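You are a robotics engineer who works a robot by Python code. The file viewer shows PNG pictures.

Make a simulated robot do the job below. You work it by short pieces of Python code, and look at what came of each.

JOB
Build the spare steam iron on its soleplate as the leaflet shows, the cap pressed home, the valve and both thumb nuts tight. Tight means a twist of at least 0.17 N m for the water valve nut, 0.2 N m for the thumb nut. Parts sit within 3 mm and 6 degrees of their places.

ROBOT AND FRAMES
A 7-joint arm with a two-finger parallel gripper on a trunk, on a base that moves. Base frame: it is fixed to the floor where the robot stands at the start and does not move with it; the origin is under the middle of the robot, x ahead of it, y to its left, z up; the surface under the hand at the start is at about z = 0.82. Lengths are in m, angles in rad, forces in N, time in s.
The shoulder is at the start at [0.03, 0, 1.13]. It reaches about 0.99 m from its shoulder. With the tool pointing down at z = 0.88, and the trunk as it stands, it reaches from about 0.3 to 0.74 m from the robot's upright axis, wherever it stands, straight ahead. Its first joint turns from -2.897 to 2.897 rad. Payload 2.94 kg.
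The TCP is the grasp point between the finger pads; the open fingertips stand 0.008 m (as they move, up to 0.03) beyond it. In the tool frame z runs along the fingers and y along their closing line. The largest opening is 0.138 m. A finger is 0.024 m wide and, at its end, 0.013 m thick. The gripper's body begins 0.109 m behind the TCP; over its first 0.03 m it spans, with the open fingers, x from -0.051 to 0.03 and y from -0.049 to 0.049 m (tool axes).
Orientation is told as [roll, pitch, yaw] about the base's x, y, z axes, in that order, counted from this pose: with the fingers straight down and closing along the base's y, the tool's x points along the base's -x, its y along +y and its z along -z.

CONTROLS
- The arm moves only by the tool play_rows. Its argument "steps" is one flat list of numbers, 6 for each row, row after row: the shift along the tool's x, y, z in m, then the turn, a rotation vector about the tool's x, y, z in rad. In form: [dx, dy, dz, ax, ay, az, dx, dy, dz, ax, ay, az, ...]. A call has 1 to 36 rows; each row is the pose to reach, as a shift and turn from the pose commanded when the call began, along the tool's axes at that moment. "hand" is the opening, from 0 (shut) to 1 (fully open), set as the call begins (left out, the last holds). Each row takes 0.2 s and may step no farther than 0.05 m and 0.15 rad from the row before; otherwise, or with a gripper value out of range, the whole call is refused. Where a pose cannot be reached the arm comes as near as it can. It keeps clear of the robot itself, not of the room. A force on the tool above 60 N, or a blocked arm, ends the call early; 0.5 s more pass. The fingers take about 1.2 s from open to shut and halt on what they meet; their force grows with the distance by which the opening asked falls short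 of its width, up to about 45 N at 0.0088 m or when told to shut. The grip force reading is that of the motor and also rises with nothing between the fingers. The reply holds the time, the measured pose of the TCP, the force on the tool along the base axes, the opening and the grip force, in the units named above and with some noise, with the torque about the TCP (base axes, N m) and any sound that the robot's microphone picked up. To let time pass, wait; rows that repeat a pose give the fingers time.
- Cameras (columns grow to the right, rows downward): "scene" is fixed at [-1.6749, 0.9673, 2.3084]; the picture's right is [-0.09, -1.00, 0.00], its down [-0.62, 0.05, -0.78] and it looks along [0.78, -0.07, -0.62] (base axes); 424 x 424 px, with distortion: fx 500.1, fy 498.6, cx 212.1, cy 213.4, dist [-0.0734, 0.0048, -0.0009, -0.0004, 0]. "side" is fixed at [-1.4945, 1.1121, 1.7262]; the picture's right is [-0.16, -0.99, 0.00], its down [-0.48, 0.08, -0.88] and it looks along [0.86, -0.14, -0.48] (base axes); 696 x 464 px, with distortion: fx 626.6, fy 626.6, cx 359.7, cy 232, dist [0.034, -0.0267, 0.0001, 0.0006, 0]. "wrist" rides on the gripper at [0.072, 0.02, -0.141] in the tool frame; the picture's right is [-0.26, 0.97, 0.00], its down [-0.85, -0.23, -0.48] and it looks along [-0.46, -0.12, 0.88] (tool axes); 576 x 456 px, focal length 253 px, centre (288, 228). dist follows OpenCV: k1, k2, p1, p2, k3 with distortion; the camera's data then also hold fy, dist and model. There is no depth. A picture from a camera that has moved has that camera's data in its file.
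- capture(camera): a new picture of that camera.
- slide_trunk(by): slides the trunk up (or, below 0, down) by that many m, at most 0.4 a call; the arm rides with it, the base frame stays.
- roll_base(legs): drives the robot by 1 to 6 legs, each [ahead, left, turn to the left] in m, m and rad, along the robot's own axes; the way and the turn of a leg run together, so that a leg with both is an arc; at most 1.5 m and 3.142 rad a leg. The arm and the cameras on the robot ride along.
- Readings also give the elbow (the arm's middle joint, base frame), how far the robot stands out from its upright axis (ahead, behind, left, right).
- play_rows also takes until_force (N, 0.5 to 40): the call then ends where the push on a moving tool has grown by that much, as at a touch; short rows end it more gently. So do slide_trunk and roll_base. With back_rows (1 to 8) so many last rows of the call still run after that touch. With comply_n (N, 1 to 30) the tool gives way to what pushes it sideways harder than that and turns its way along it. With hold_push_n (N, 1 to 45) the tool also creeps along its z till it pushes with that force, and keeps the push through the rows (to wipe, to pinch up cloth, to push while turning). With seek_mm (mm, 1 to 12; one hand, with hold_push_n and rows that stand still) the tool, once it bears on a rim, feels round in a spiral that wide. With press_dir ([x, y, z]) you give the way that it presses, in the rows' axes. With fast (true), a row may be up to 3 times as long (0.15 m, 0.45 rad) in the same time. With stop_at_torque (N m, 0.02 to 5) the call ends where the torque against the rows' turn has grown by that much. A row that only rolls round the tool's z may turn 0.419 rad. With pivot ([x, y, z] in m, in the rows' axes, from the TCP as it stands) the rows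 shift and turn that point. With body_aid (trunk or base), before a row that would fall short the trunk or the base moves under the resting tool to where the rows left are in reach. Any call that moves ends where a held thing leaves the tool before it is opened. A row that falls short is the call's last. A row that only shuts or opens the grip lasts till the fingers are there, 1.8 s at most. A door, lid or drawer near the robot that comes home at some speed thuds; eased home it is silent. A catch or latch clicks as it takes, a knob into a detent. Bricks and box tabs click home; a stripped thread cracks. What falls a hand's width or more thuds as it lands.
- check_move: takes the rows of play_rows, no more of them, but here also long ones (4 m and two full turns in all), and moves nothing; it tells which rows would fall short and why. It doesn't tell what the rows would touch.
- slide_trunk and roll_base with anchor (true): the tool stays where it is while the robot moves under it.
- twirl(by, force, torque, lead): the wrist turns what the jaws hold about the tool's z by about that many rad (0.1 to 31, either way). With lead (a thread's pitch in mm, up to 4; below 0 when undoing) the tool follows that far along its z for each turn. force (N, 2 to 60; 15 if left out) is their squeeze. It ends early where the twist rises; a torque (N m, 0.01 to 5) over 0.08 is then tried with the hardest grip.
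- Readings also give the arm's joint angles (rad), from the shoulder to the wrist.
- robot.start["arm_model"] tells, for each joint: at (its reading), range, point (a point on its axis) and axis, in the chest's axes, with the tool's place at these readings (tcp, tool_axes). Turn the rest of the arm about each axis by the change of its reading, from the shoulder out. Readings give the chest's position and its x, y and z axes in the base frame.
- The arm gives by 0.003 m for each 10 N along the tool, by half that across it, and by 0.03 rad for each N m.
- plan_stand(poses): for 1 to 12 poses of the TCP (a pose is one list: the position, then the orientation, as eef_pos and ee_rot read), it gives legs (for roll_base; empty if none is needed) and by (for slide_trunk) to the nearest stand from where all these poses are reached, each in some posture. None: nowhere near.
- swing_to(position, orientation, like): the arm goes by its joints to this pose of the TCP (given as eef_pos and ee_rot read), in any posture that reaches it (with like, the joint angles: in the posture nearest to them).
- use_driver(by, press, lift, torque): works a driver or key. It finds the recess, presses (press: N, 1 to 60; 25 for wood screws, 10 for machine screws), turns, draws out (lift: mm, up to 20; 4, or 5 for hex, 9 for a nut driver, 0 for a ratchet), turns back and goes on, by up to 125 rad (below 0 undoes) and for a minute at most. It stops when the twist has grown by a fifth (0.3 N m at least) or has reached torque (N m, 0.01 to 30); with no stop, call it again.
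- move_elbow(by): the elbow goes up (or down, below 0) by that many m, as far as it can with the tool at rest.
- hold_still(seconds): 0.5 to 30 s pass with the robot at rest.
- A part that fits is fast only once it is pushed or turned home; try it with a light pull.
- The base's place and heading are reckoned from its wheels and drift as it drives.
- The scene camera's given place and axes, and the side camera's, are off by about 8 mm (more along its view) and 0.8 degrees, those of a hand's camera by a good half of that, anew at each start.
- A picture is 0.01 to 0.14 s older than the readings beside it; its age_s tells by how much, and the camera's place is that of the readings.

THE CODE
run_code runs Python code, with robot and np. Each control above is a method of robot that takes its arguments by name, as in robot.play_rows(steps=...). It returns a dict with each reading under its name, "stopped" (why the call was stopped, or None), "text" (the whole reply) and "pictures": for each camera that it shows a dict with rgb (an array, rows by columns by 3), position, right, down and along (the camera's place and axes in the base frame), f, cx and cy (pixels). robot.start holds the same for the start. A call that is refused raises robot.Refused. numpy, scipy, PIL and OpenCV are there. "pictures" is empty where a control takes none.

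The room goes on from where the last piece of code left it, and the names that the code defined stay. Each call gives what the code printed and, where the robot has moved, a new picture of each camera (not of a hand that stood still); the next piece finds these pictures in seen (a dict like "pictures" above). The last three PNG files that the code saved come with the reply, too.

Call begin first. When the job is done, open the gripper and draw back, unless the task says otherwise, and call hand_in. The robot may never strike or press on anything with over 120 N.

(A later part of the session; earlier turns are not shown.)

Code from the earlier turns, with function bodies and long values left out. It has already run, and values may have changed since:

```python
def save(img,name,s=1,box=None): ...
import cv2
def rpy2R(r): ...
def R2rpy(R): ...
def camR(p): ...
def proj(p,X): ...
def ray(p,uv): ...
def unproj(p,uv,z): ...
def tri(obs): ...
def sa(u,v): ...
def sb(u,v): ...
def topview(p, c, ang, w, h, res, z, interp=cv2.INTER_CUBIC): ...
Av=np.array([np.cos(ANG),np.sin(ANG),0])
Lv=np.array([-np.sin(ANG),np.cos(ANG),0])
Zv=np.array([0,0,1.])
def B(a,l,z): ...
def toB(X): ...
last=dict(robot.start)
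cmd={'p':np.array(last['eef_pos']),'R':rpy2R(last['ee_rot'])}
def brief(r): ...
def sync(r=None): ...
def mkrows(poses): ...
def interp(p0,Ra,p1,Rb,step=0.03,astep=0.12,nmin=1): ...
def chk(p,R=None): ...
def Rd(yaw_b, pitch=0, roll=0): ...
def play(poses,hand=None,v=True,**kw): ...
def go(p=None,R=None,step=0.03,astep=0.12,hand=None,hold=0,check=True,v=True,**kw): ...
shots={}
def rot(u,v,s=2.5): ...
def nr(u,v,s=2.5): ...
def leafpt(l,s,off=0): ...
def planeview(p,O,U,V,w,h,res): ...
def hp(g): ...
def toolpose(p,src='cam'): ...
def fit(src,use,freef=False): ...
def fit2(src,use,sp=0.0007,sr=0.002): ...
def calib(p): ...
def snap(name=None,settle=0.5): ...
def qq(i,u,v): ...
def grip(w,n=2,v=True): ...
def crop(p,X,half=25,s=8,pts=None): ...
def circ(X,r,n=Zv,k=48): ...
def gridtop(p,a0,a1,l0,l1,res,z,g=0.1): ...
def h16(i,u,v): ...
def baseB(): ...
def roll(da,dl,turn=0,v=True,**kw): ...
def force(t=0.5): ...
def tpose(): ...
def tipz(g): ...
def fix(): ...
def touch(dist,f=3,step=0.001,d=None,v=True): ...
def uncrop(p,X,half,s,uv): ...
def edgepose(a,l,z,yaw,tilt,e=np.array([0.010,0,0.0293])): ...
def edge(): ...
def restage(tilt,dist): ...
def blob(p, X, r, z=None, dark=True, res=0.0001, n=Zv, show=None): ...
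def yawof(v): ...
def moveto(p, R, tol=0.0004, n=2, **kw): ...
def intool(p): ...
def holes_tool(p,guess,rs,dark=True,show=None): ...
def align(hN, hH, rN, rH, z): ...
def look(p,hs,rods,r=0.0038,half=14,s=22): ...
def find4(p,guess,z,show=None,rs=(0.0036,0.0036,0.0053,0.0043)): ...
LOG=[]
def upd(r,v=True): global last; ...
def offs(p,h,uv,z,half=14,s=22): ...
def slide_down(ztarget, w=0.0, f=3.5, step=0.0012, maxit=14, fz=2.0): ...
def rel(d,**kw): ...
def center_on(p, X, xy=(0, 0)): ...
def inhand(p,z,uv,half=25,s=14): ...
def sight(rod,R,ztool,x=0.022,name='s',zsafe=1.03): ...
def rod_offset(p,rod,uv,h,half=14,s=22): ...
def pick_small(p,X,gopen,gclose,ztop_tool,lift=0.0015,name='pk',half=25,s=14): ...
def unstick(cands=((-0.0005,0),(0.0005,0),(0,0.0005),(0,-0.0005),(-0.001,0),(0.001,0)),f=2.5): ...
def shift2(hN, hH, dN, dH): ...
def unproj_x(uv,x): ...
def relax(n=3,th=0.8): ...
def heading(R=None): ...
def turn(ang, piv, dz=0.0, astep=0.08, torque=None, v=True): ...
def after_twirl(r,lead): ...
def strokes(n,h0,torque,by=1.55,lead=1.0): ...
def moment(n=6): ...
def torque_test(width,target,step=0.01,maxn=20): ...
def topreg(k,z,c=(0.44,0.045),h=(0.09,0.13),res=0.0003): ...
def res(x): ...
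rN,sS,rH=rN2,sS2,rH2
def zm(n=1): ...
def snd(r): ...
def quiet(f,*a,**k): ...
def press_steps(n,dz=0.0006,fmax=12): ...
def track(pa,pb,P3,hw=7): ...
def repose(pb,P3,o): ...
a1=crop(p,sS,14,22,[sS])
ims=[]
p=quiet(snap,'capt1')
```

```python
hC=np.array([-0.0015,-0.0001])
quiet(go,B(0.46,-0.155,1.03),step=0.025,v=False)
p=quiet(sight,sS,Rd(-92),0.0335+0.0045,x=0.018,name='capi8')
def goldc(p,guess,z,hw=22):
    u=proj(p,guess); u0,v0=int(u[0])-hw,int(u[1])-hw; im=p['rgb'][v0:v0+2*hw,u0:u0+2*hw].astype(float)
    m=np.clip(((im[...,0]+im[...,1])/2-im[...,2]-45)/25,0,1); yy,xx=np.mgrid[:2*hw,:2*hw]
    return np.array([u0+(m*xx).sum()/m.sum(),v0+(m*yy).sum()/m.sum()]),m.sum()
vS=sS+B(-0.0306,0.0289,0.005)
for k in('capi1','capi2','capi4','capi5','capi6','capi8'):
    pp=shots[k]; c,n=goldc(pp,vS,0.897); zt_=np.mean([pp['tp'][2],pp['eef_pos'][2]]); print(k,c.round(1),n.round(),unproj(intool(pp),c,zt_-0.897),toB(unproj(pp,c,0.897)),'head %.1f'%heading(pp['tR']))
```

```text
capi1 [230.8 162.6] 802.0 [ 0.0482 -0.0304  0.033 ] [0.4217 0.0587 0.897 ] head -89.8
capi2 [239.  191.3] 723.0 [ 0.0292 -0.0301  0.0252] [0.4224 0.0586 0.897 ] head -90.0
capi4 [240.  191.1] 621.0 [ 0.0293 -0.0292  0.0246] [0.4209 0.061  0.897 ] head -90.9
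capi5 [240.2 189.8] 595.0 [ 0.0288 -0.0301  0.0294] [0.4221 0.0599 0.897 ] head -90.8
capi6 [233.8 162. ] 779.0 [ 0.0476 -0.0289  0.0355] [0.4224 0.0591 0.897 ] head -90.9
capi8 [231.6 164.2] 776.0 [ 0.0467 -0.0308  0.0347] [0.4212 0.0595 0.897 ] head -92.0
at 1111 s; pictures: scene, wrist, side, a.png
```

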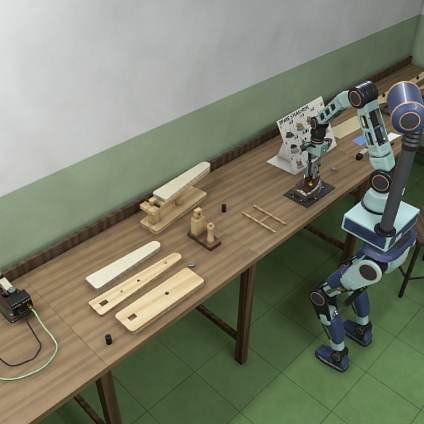

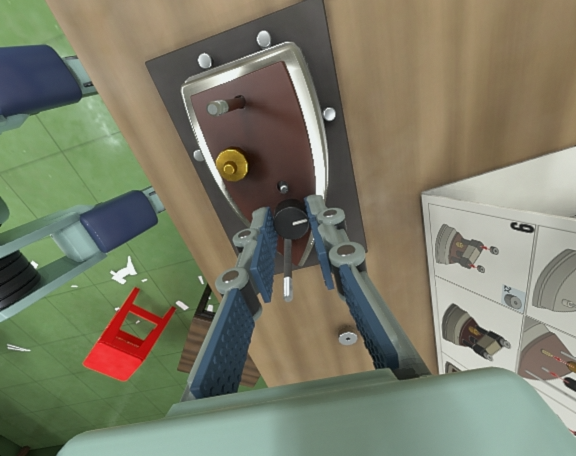

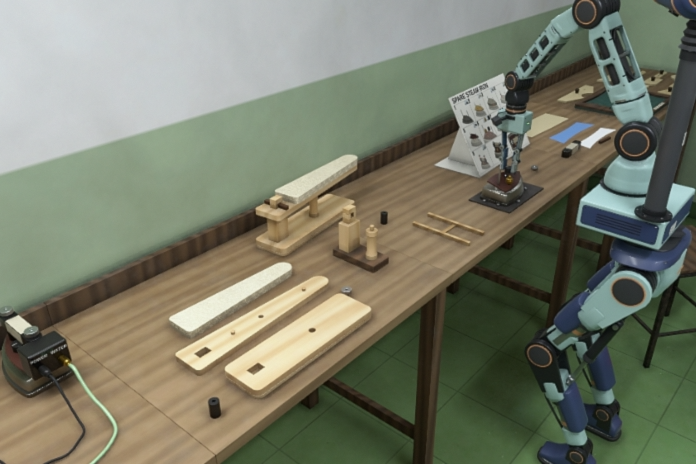

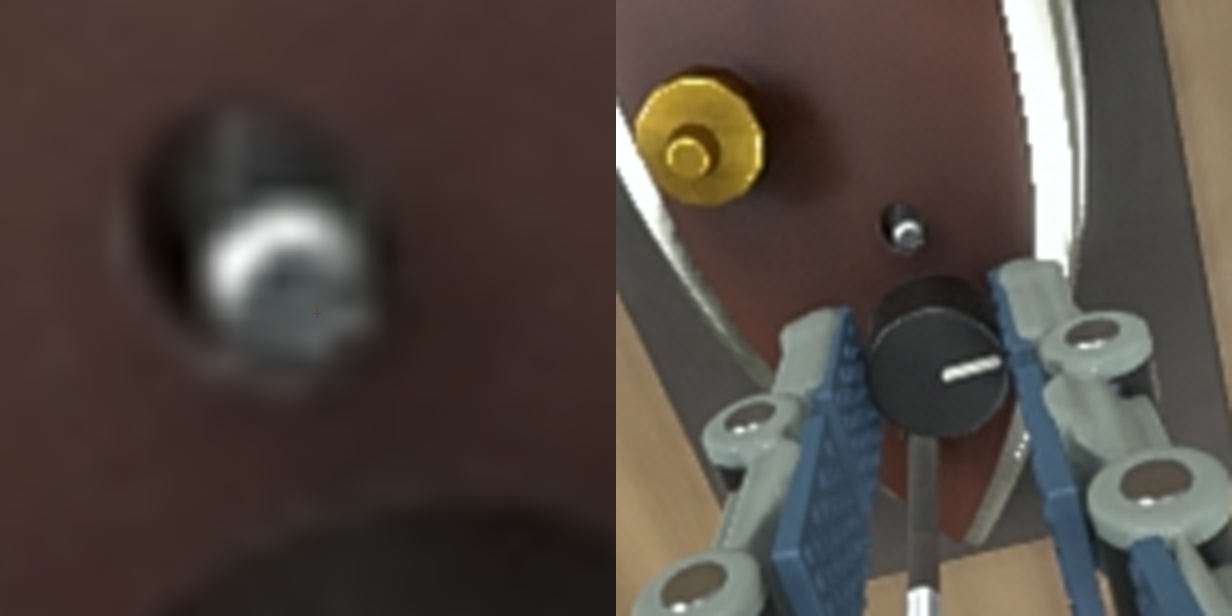

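```python
d=rod_offset(p,sS,(292,308),hC); print(d); quiet(rel,d,step=0.006); pp=quiet(snap,'capi9')
c,n=goldc(pp,vS,0.897); zt_=np.mean([pp['tp'][2],pp['eef_pos'][2]]); print(unproj(intool(pp),c,zt_-0.897),toB(pp['tp']),pp['ee_rot'] if 'ee_rot' in pp else last['ee_rot'])
r=touch(0.016,f=3,step=0.0007); print(quiet(zm,2),toB(tpose()[0]))
```

```text
rod in tool [ 0.0173 -0.0007  0.0391] world [0.4502 0.0289 0.892 ]
[-0.012   0.0144  0.    ]
[ 0.0289 -0.0298  0.0336] [0.4498 0.0298 0.9304] [-0.007  0.    -0.906]
   ! 1115.8 stops so far: 2
TOUCH stopped in row 13: the force on the tool at [0.4499 0.0301 0.9234] F [-1.3, -0.3, 1.1] M [-0.01, -0.03, -0.03] gap 0.027 []
(np.float64(0.9238953884446279), array([-0.475, -0.1  ,  0.965]), array([0.   , 0.055, 0.005])) [0.45   0.03   0.9235]
at 1117 s; pictures: scene, wrist, side
```

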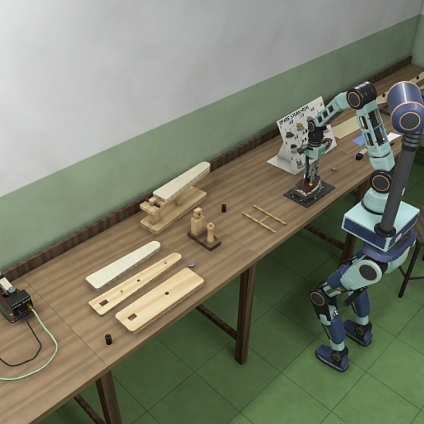

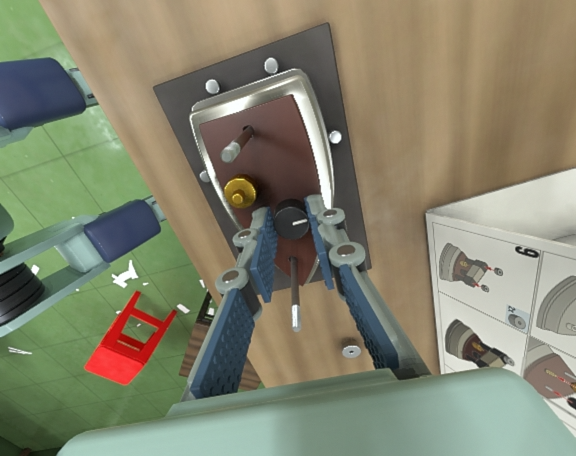

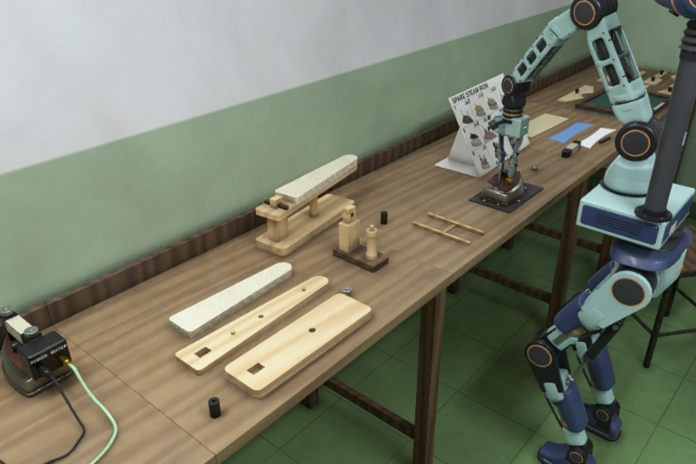

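```python
def markc(p):
    im=p['rgb'][212:232,284:312].astype(float).mean(2); m=np.clip(im-110,0,None); m[:, 24:]=0; yy,xx=np.mgrid[:20,:28]
    return np.array([284+(m*xx).sum()/m.sum(),212+(m*yy).sum()/m.sum()])
m0=markc(quiet(snap,'capp0')); print(m0,markc(shots['capt1']),markc(shots['capi5']))
def press2(n,dz,fmax,tiltmax=0.7):
    F=np.zeros(3)
    for k in range(n):
        lat=np.array([F[0],F[1],0]); lat=lat*0.0003 if np.linalg.norm(lat)>0.9 else lat*0
        r=quiet(go,cmd['p']-dz*Zv+lat,check=False,v=False); s=snd(r)
        z,F,M=quiet(zm); p=quiet(snap,'capp',0.5); dm=markc(p)-m0
        print('cmd %.4f z %.4f F'%(cmd['p'][2],z),toB(F).round(1),'M',toB(M).round(2),'gap',last['finger_gap'],'mark',dm.round(2),last['ee_rot'][:2],[x for x in s if 'stops so far' not in x])
        if F[2]>fmax or np.linalg.norm(dm)>tiltmax: break
press2(16,0.0013,38)
```

```text
[298.6074 221.7448] [298.2798 221.8521] [298.1537 222.9476]
cmd 0.9217 z 0.9239 F [-0.1  0.4  0.6] M [ 0.02 -0.03 -0.01] gap 0.027 mark [-0.03  0.01] [-0.007, 0.0] []
cmd 0.9204 z 0.9237 F [-0.2  0.   2.4] M [ 0.02 -0.01 -0.03] gap 0.027 mark [-0.17  0.05] [-0.006, 0.0] []
cmd 0.9191 z 0.9233 F [-0.9 -0.1  5.9] M [ 0.03 -0.08  0.  ] gap 0.027 mark [-0.11  0.04] [-0.002, 0.002] []
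cmd 0.9178 z 0.9229 F [-1.   0.2  7.1] M [-0.01 -0.07  0.  ] gap 0.027 mark [-0.09  0.03] [0.0, 0.002] []
cmd 0.9165 z 0.9227 F [-1.   0.5  8.7] M [ 0.04 -0.08 -0.04] gap 0.027 mark [-0.07  0.03] [0.0, 0.002] []
cmd 0.9152 z 0.9219 F [-0.5 -0.6 12. ] M [-0.04 -0.15 -0.04] gap 0.027 mark [-0.09  0.03] [0.003, -0.001] []
cmd 0.9139 z 0.9213 F [-1.8  0.7 14.2] M [-0.   -0.11  0.  ] gap 0.027 mark [-0.19  0.07] [0.002, 0.0] []
cmd 0.9126 z 0.9212 F [-1.3 -0.4 14.2] M [-0.01 -0.15 -0.03] gap 0.027 mark [-0.06  0.03] [0.004, -0.002] []
cmd 0.9113 z 0.9204 F [-0.4  0.8 17. ] M [ 0.01 -0.2   0.01] gap 0.027 mark [-0.23  0.27] [0.006, 0.001] []
cmd 0.9100 z 0.9200 F [-0.   0.6 18.3] M [-0.02 -0.26 -0.01] gap 0.0275 mark [-0.24  0.34] [0.007, 0.0] []
cmd 0.9087 z 0.9192 F [-1.5 -0.2 21.3] M [-0.07 -0.2   0.02] gap 0.0275 mark [-0.26  0.4 ] [0.006, -0.001] []
cmd 0.9074 z 0.9199 F [-1.   0.8 23.2] M [-0.   -0.27  0.  ] gap 0.0275 mark [-0.32  0.46] [0.011, -0.001] []
cmd 0.9061 z 0.9189 F [-0.8  0.2 25. ] M [-0.05 -0.34 -0.02] gap 0.0275 mark [-0.38  0.56] [0.013, -0.002] []
cmd 0.9048 z 0.9177 F [-2.2  1.9 27. ] M [ 0.03 -0.32  0.01] gap 0.0277 mark [-0.41  0.74] [0.014, 0.0] []
at 1137 s; pictures: scene, wrist, side
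```

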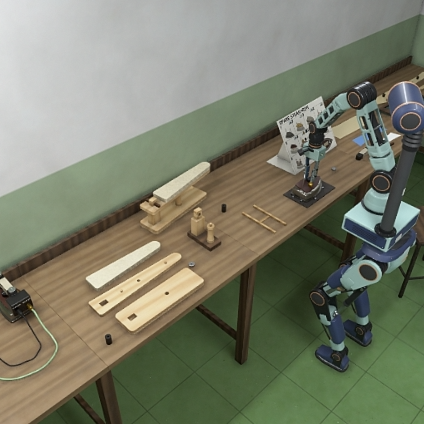

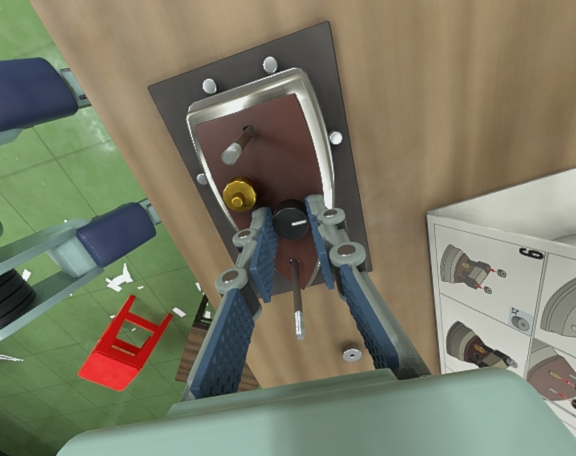

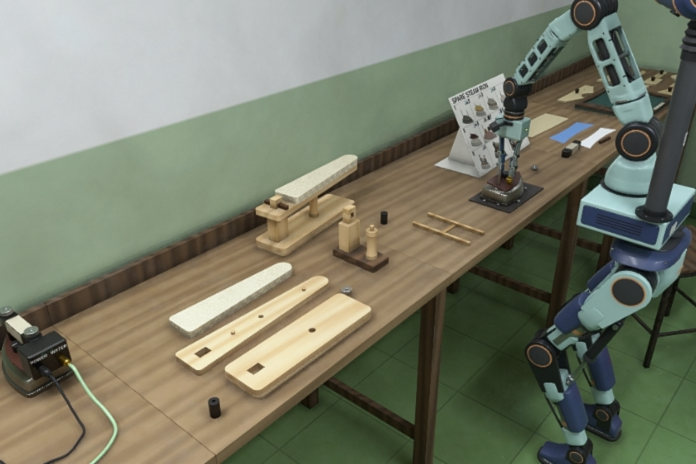

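```python
quiet(rel,0.020*Zv,step=0.002,check=False); print(quiet(zm))
quiet(rel,0.010*Zv,step=0.003); quiet(go,np.array([*cmd['p'][:2],1.03]),step=0.015,v=False)
# look along -l from the heel side
quiet(go,B(0.44,0.20,1.03),Rd(-90),v=False)
r=go(B(0.44,0.20,0.99),Rd(-90,25),step=0.015); p=quiet(snap,'tilt0')
save(crop(p,B(0.44,0.05,0.875),70,8),'a.png')
```

```text
(np.float64(0.9258075373482204), array([ 0.4 ,  0.22, -0.45]), array([-0.03, -0.01, -0.01]))
t=1145.7 B [0.4412 0.2026 0.9935] rpy [-0.003 -0.435 -0.864] F [-0.4, -1.0, -0.9] M [-0.04, 0.01, 0.0] gap 0.0277 gf 45.0 stop: None
   > joints allow a turn about the tool's z of: [2.094, -5.934]
   > stops so far: 2
at 1146 s; pictures: scene, wrist, side, a.png
```

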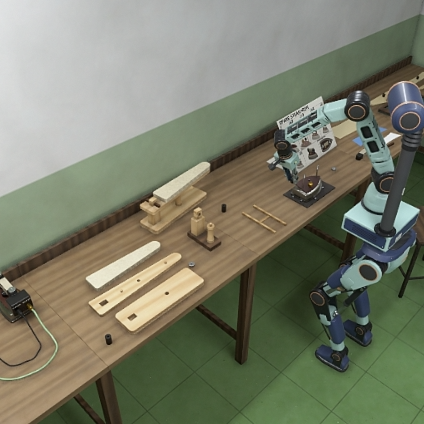

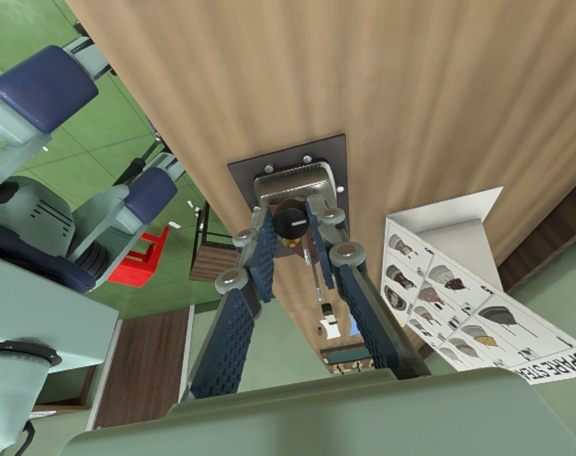

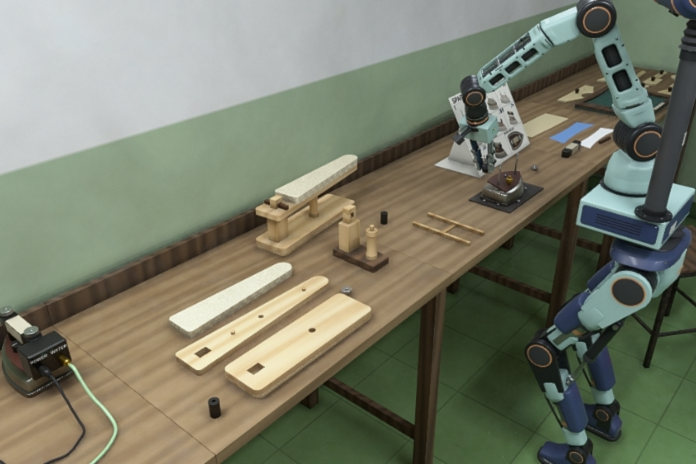

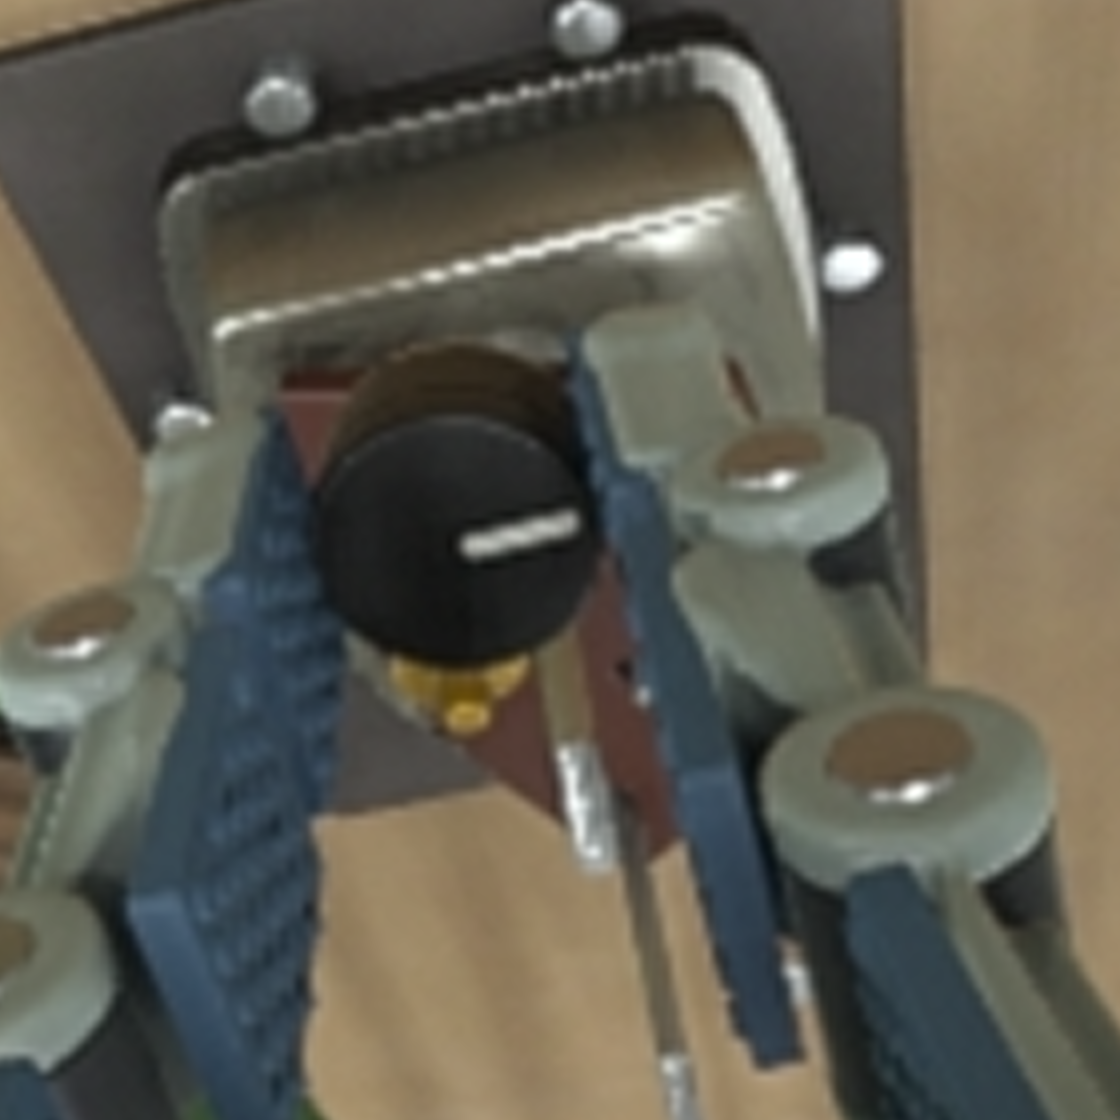

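```python
quiet(go,B(0.44,0.20,1.04),Rd(-90),step=0.02,v=False)
quiet(go,B(0.46,-0.155,1.04),Rd(-90),step=0.03,v=False); quiet(go,B(0.46,-0.155,0.862),Rd(-90),step=0.018,v=False)
r=touch(0.014,f=3,step=0.0008); quiet(grip,0.036,n=2); quiet(rel,0.03*Zv,step=0.01); p=quiet(snap,'capdown')
quiet(go,B(0.46,-0.155,1.04),step=0.025,v=False); quiet(grip,0.11,n=1)
quiet(go,B(0.44,0.16,1.04),Rd(-90),v=False)
r=go(B(0.44,0.16,1.0),Rd(-90,45),step=0.015); p=quiet(snap,'tilt1')
save(crop(p,B(0.44,0.07,0.875),70,8),'a.png')
```

```text
! 1156.1 stops so far: 2
TOUCH stopped in row 15: the force on the tool at [ 0.4608 -0.1537  0.8533] F [-0.7, -0.7, 2.1] M [0.02, 0.05, 0.03] gap 0.027 []
t=1166.1 B [0.4399 0.1601 1.0012] rpy [-0.004 -0.784 -0.871] F [0.2, 0.3, -0.5] M [0.0, 0.01, -0.01] gap 0.1089 gf 0.1 stop: None
   > joints allow a turn about the tool's z of: [2.094, -5.76]
   > stops so far: 2
at 1167 s; pictures: scene, wrist, side, a.png
```

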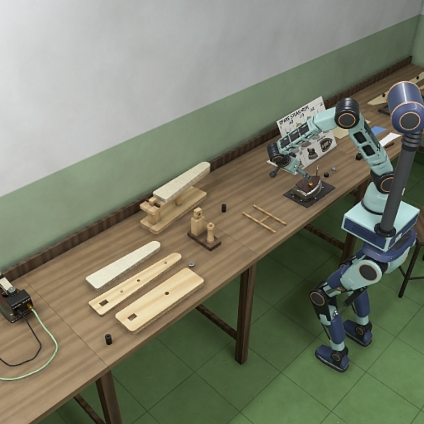

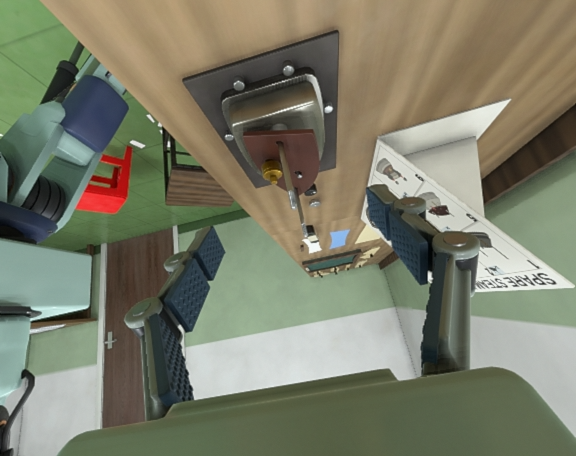

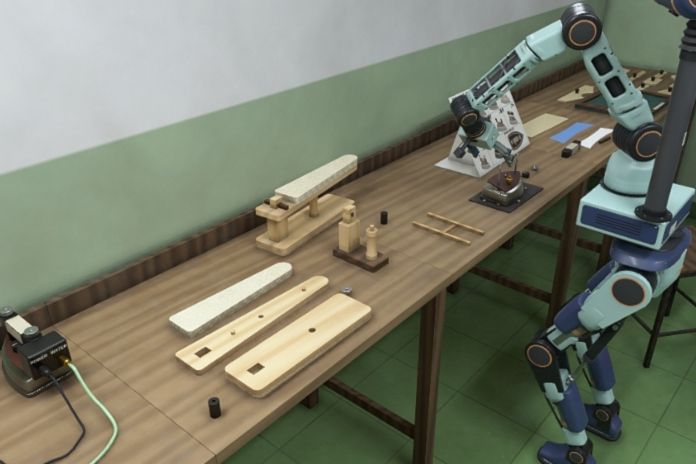

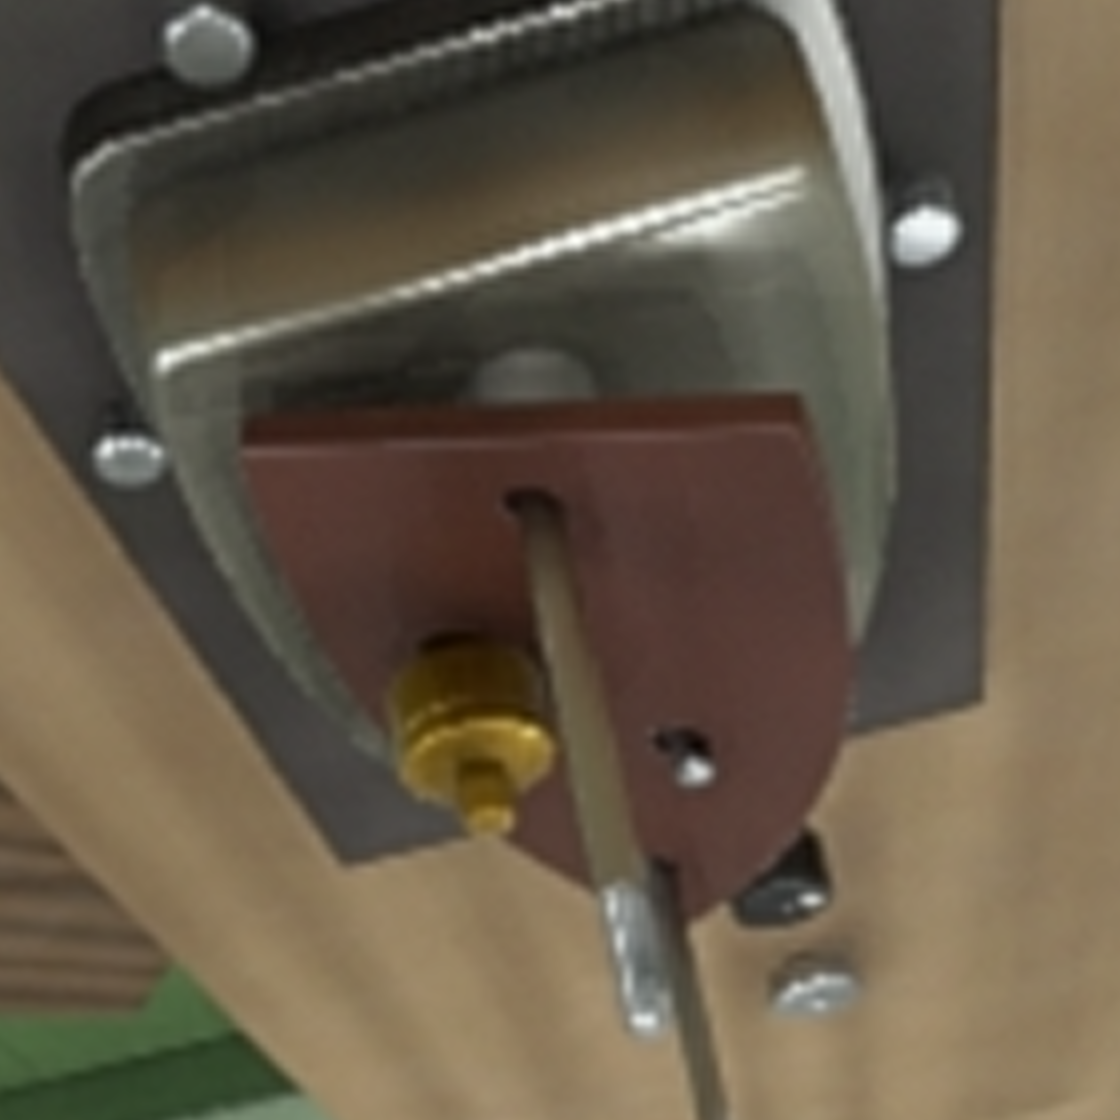

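```python
ims=[]
for k in ('after_cover','s5','s7','t0','t1','t2','after_valve','c0'):
    pp=shots[k]; im=gridtop(pp,0.38,0.50,-0.07,0.15,0.0005,0.881,0.05); cv2.putText(im,k,(200,230),0,0.6,(255,255,255)); ims.append(im)
    print(k,toB(pp['position']).round(3))
save(np.vstack([np.hstack(ims[i:i+2]) for i in range(0,8,2)]),'a.png')
p=shots['tilt1']; c0=B(0.44,0.07,0.875)
U=lambda uv:uncrop(p,c0,70,8,uv)
p0=shots['capi8']
save(crop(p0,B(0.44,0.07,0.881),70,8),'b.png')
```

```text
after_cover [ 0.421 -0.023  1.172]
s5 [0.411 0.145 1.059]
s7 [0.498 0.095 1.06 ]
t0 [0.471 0.129 1.058]
t1 [0.482 0.12  1.058]
t2 [0.452 0.14  1.06 ]
after_valve [0.452 0.14  1.18 ]
c0 [0.341 0.356 1.19 ]
at 1167 s; pictures: a.png, b.png
```

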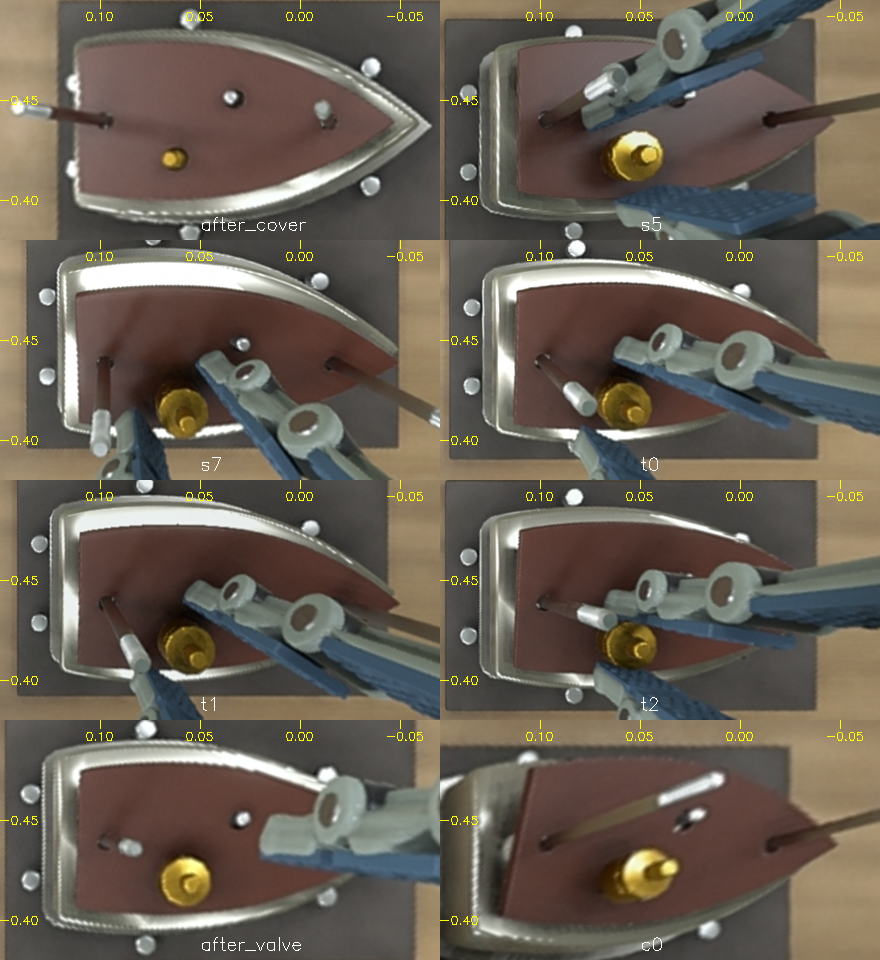

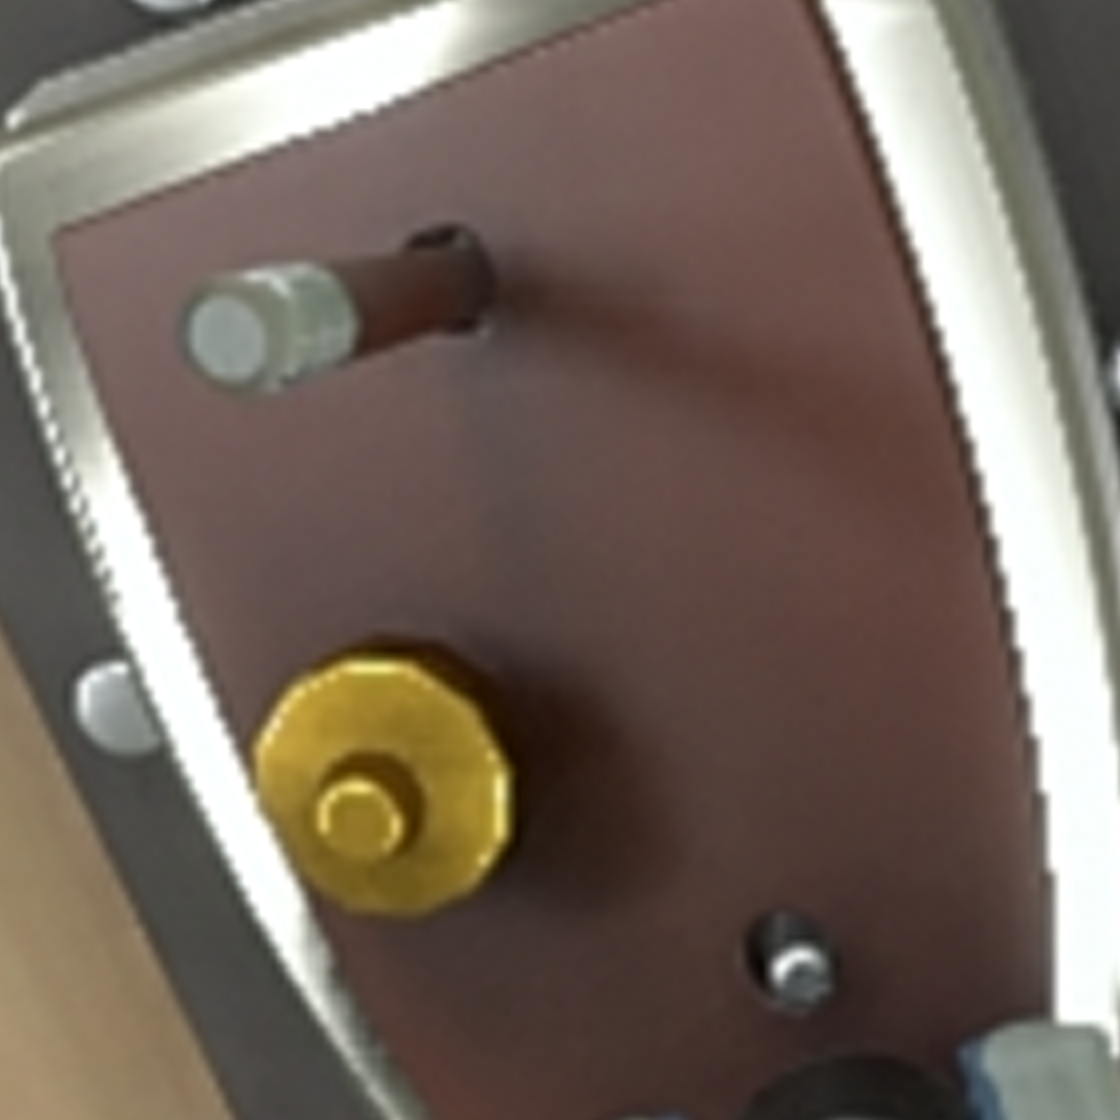

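```python
pa=shots['tilt1']; pb=shots['capi8']
Ua=lambda uv:uncrop(pa,B(0.44,0.07,0.875),70,8,uv); Ub=lambda uv:uncrop(pb,B(0.44,0.07,0.881),70,8,uv)
for nm,a,b in (('nipple',(490,817),(357,818)),('valvetop',(477,752),(383,786)),('corner-a',(243,447),(55,240)),('stem',(697,775),(800,977)),('heelrod',(647,1020),(225,340)),('heelhole',(533,503),(447,281)),('stemhole',(680,743),(790,955))):
    X,e=tri([(pa,Ua(a)),(pb,Ub(b))]); print(nm,toB(X),e)
def onl(p,uv,l):
    v=ray(p,uv); c=np.array(p['position']); t=(l-c@Lv)/(v@Lv); return c+t*v
for nm,uv,l in (('cov-a top',(243,447),0.108),('cov+a top',(803,425),0.108),('cov-a bot',(243,412),0.108),('cov+a bot',(800,395),0.108),('shell -a',(160,360),0.118),('shell +a',(805,172),0.118),('spacer bottom',(533,348),0.094+0.0075)):
    print(nm,toB(onl(pa,Ua(uv),l)))
print(toB(pa['position']))
# a lower view from the robot's side
r=go(B(0.44,0.16,1.03),Rd(-90),step=0.02,v=False)
print(robot.check_move(steps=mkrows([(B(0.41,0.10,1.0),Rd(-60,55))]))['text'])
```

```text
nipple [0.4208 0.0589 0.9059] [array([-0.4,  0.2]), array([ 0.8, -0.3])]
valvetop [0.4208 0.0588 0.895 ] [array([-0.4,  0.2]), array([ 0.6, -0.3])]
corner-a [0.406  0.1085 0.8729] [array([-0.5,  0.3]), array([ 0.8, -0.3])]
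stem [0.4506 0.0296 0.8921] [array([-0.2,  0.1]), array([ 0.4, -0.2])]
heelrod [0.4399 0.0945 0.9565] [array([-0.5,  0.3]), array([ 1.2, -0.4])]
heelhole [0.4396 0.0949 0.8828] [array([-0.4,  0.2]), array([ 0.6, -0.2])]
stemhole [0.4493 0.03   0.886 ] [array([-0.1,  0. ]), array([ 0.1, -0. ])]
cov-a top [0.4064 0.108  0.8724]
cov+a top [0.475  0.108  0.8921]
cov-a bot [0.4071 0.108  0.8672]
cov+a bot [0.4755 0.108  0.8879]
shell -a [0.4003 0.118  0.8647]
shell +a [0.4821 0.118  0.8653]
spacer bottom [0.4448 0.1015 0.8649]
[0.4591 0.3184 1.0459]
   ! 1168.4 stops so far: 2
every row is in reach
at 1168 s; pictures: scene, wrist, side
```

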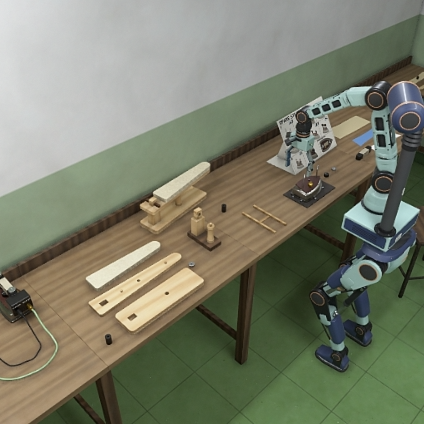

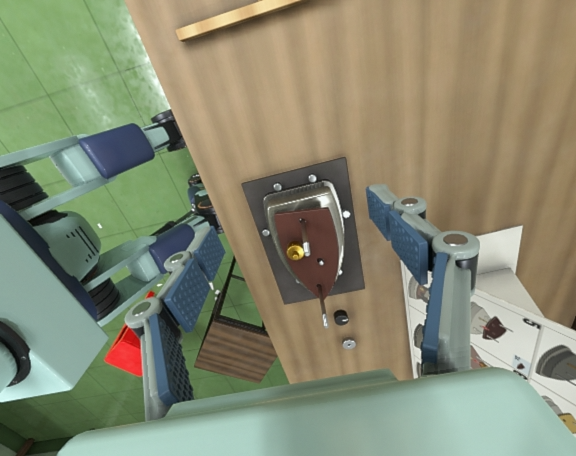

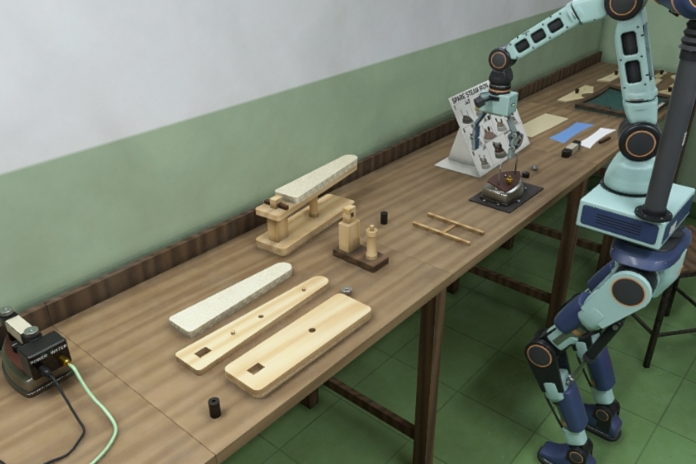

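```python
for k in ('after_cover','v0','v1','v2','s','s5','s6','s7','t0','t1','t2','after_valve'):
    pp=shots[k]; print(k,pp.get('time'),toB(pp['tp']).round(4),'head %.0f'%heading(pp['tR']),[kk for kk in pp.keys() if kk not in('rgb','position','right','down','along','f','cx','cy','tp','tR','eef_pos','cmd')][:8])
print(type(LOG),len(LOG)); print(LOG[-1].keys() if isinstance(LOG[-1],dict) else LOG[-1])
def cover_outline(tilt,off):
    c=B(0.4404,0.108,0.881)+off; t=np.radians(tilt); pv=c+B(-0.008,0,-0.0045)
    return np.array([pv+Av*((s*0.0357+0.008)*np.cos(t)-0.0045*np.sin(t))+Zv*((s*0.0357+0.008)*np.sin(t)+0.0045*np.cos(t)) for s in(-1,1)])
off=B(0.0,0.0035,0)
save(np.vstack([np.hstack([crop(shots[k],B(0.435,0.08,0.881),80,3,[cover_outline(0,off),cover_outline(16,off)]) for k in ks]) for ks in (('s5','s6','s7'),('t0','t1','t2'))]),'a.png')
```

```text
after_cover None [0.4393 0.0575 1.0278] head 90 ['age_s', 'ee_rot', 'q', 'gap', 'cal']
v0 None [0.6411 0.0407 0.9209] head -0 ['age_s', 'ee_rot', 'q', 'gap', 'cal']
v1 None [0.6119 0.0518 0.8795] head -0 ['age_s', 'ee_rot', 'q', 'gap', 'cal']
v2 None [0.6413 0.0263 0.8907] head 90 ['age_s', 'ee_rot', 'q', 'gap', 'cal']
s None [0.4265 0.039  0.9342] head -73 ['age_s', 'ee_rot', 'q', 'gap', 'cal']
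s5 None [0.4212 0.0618 0.9157] head -70 ['age_s', 'ee_rot', 'q', 'gap', 'cal']
s6 None [0.4194 0.0616 0.9158] head -70 ['age_s', 'ee_rot', 'q', 'gap', 'cal']
s7 None [0.4213 0.0617 0.9161] head -144 ['age_s', 'ee_rot', 'q', 'gap', 'cal']
t0 None [0.4211 0.0626 0.9141] head -114 ['age_s', 'ee_rot', 'q', 'gap', 'cal']
t1 None [0.421  0.061  0.9152] head -123 ['age_s', 'ee_rot', 'q', 'gap', 'cal']
t2 None [0.4207 0.0618 0.9164] head -99 ['age_s', 'ee_rot', 'q', 'gap', 'cal']
after_valve None [0.4211 0.0627 1.0361] head -100 ['age_s', 'ee_rot', 'q', 'gap', 'cal']
<class 'list'> 778
time: 1168.4
eef_pos: [0.233, 0.407, 1.0309]
ee_rot: [-0.001, 0.002, -0.871]
wrist_force: [0.3, -0.2, 0.9]
moment: [0.0, 0.02, 0.01]
finger_gap: 0.1089
grip_force: 0.1
joint angles: [-0.386, 0.185, -0.248, 2.032, 0.056, 0.932, 1.672]
elbow: [0.0232, 0.1875, 1.4841]
joints allow a turn about the tool's z of: [1.396, -4.887]
trunk travel left (down, up): [-0.357, 0.097]
robot x, y, heading: [-0.0512, 0.0869, 0.696]
stands out: [0.502, 0.283, 0.286, 0.283]
chest position: [-0.0504, 0.0864, 1.1356]
chest axes: [[0.7699, 0.6381, 0.0002], [-0.6381, 0.7699, -0.0001], [-0.0002, -0.0001, 1.0]]
stops so far: 2
at 1168 s; pictures: a.png
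```

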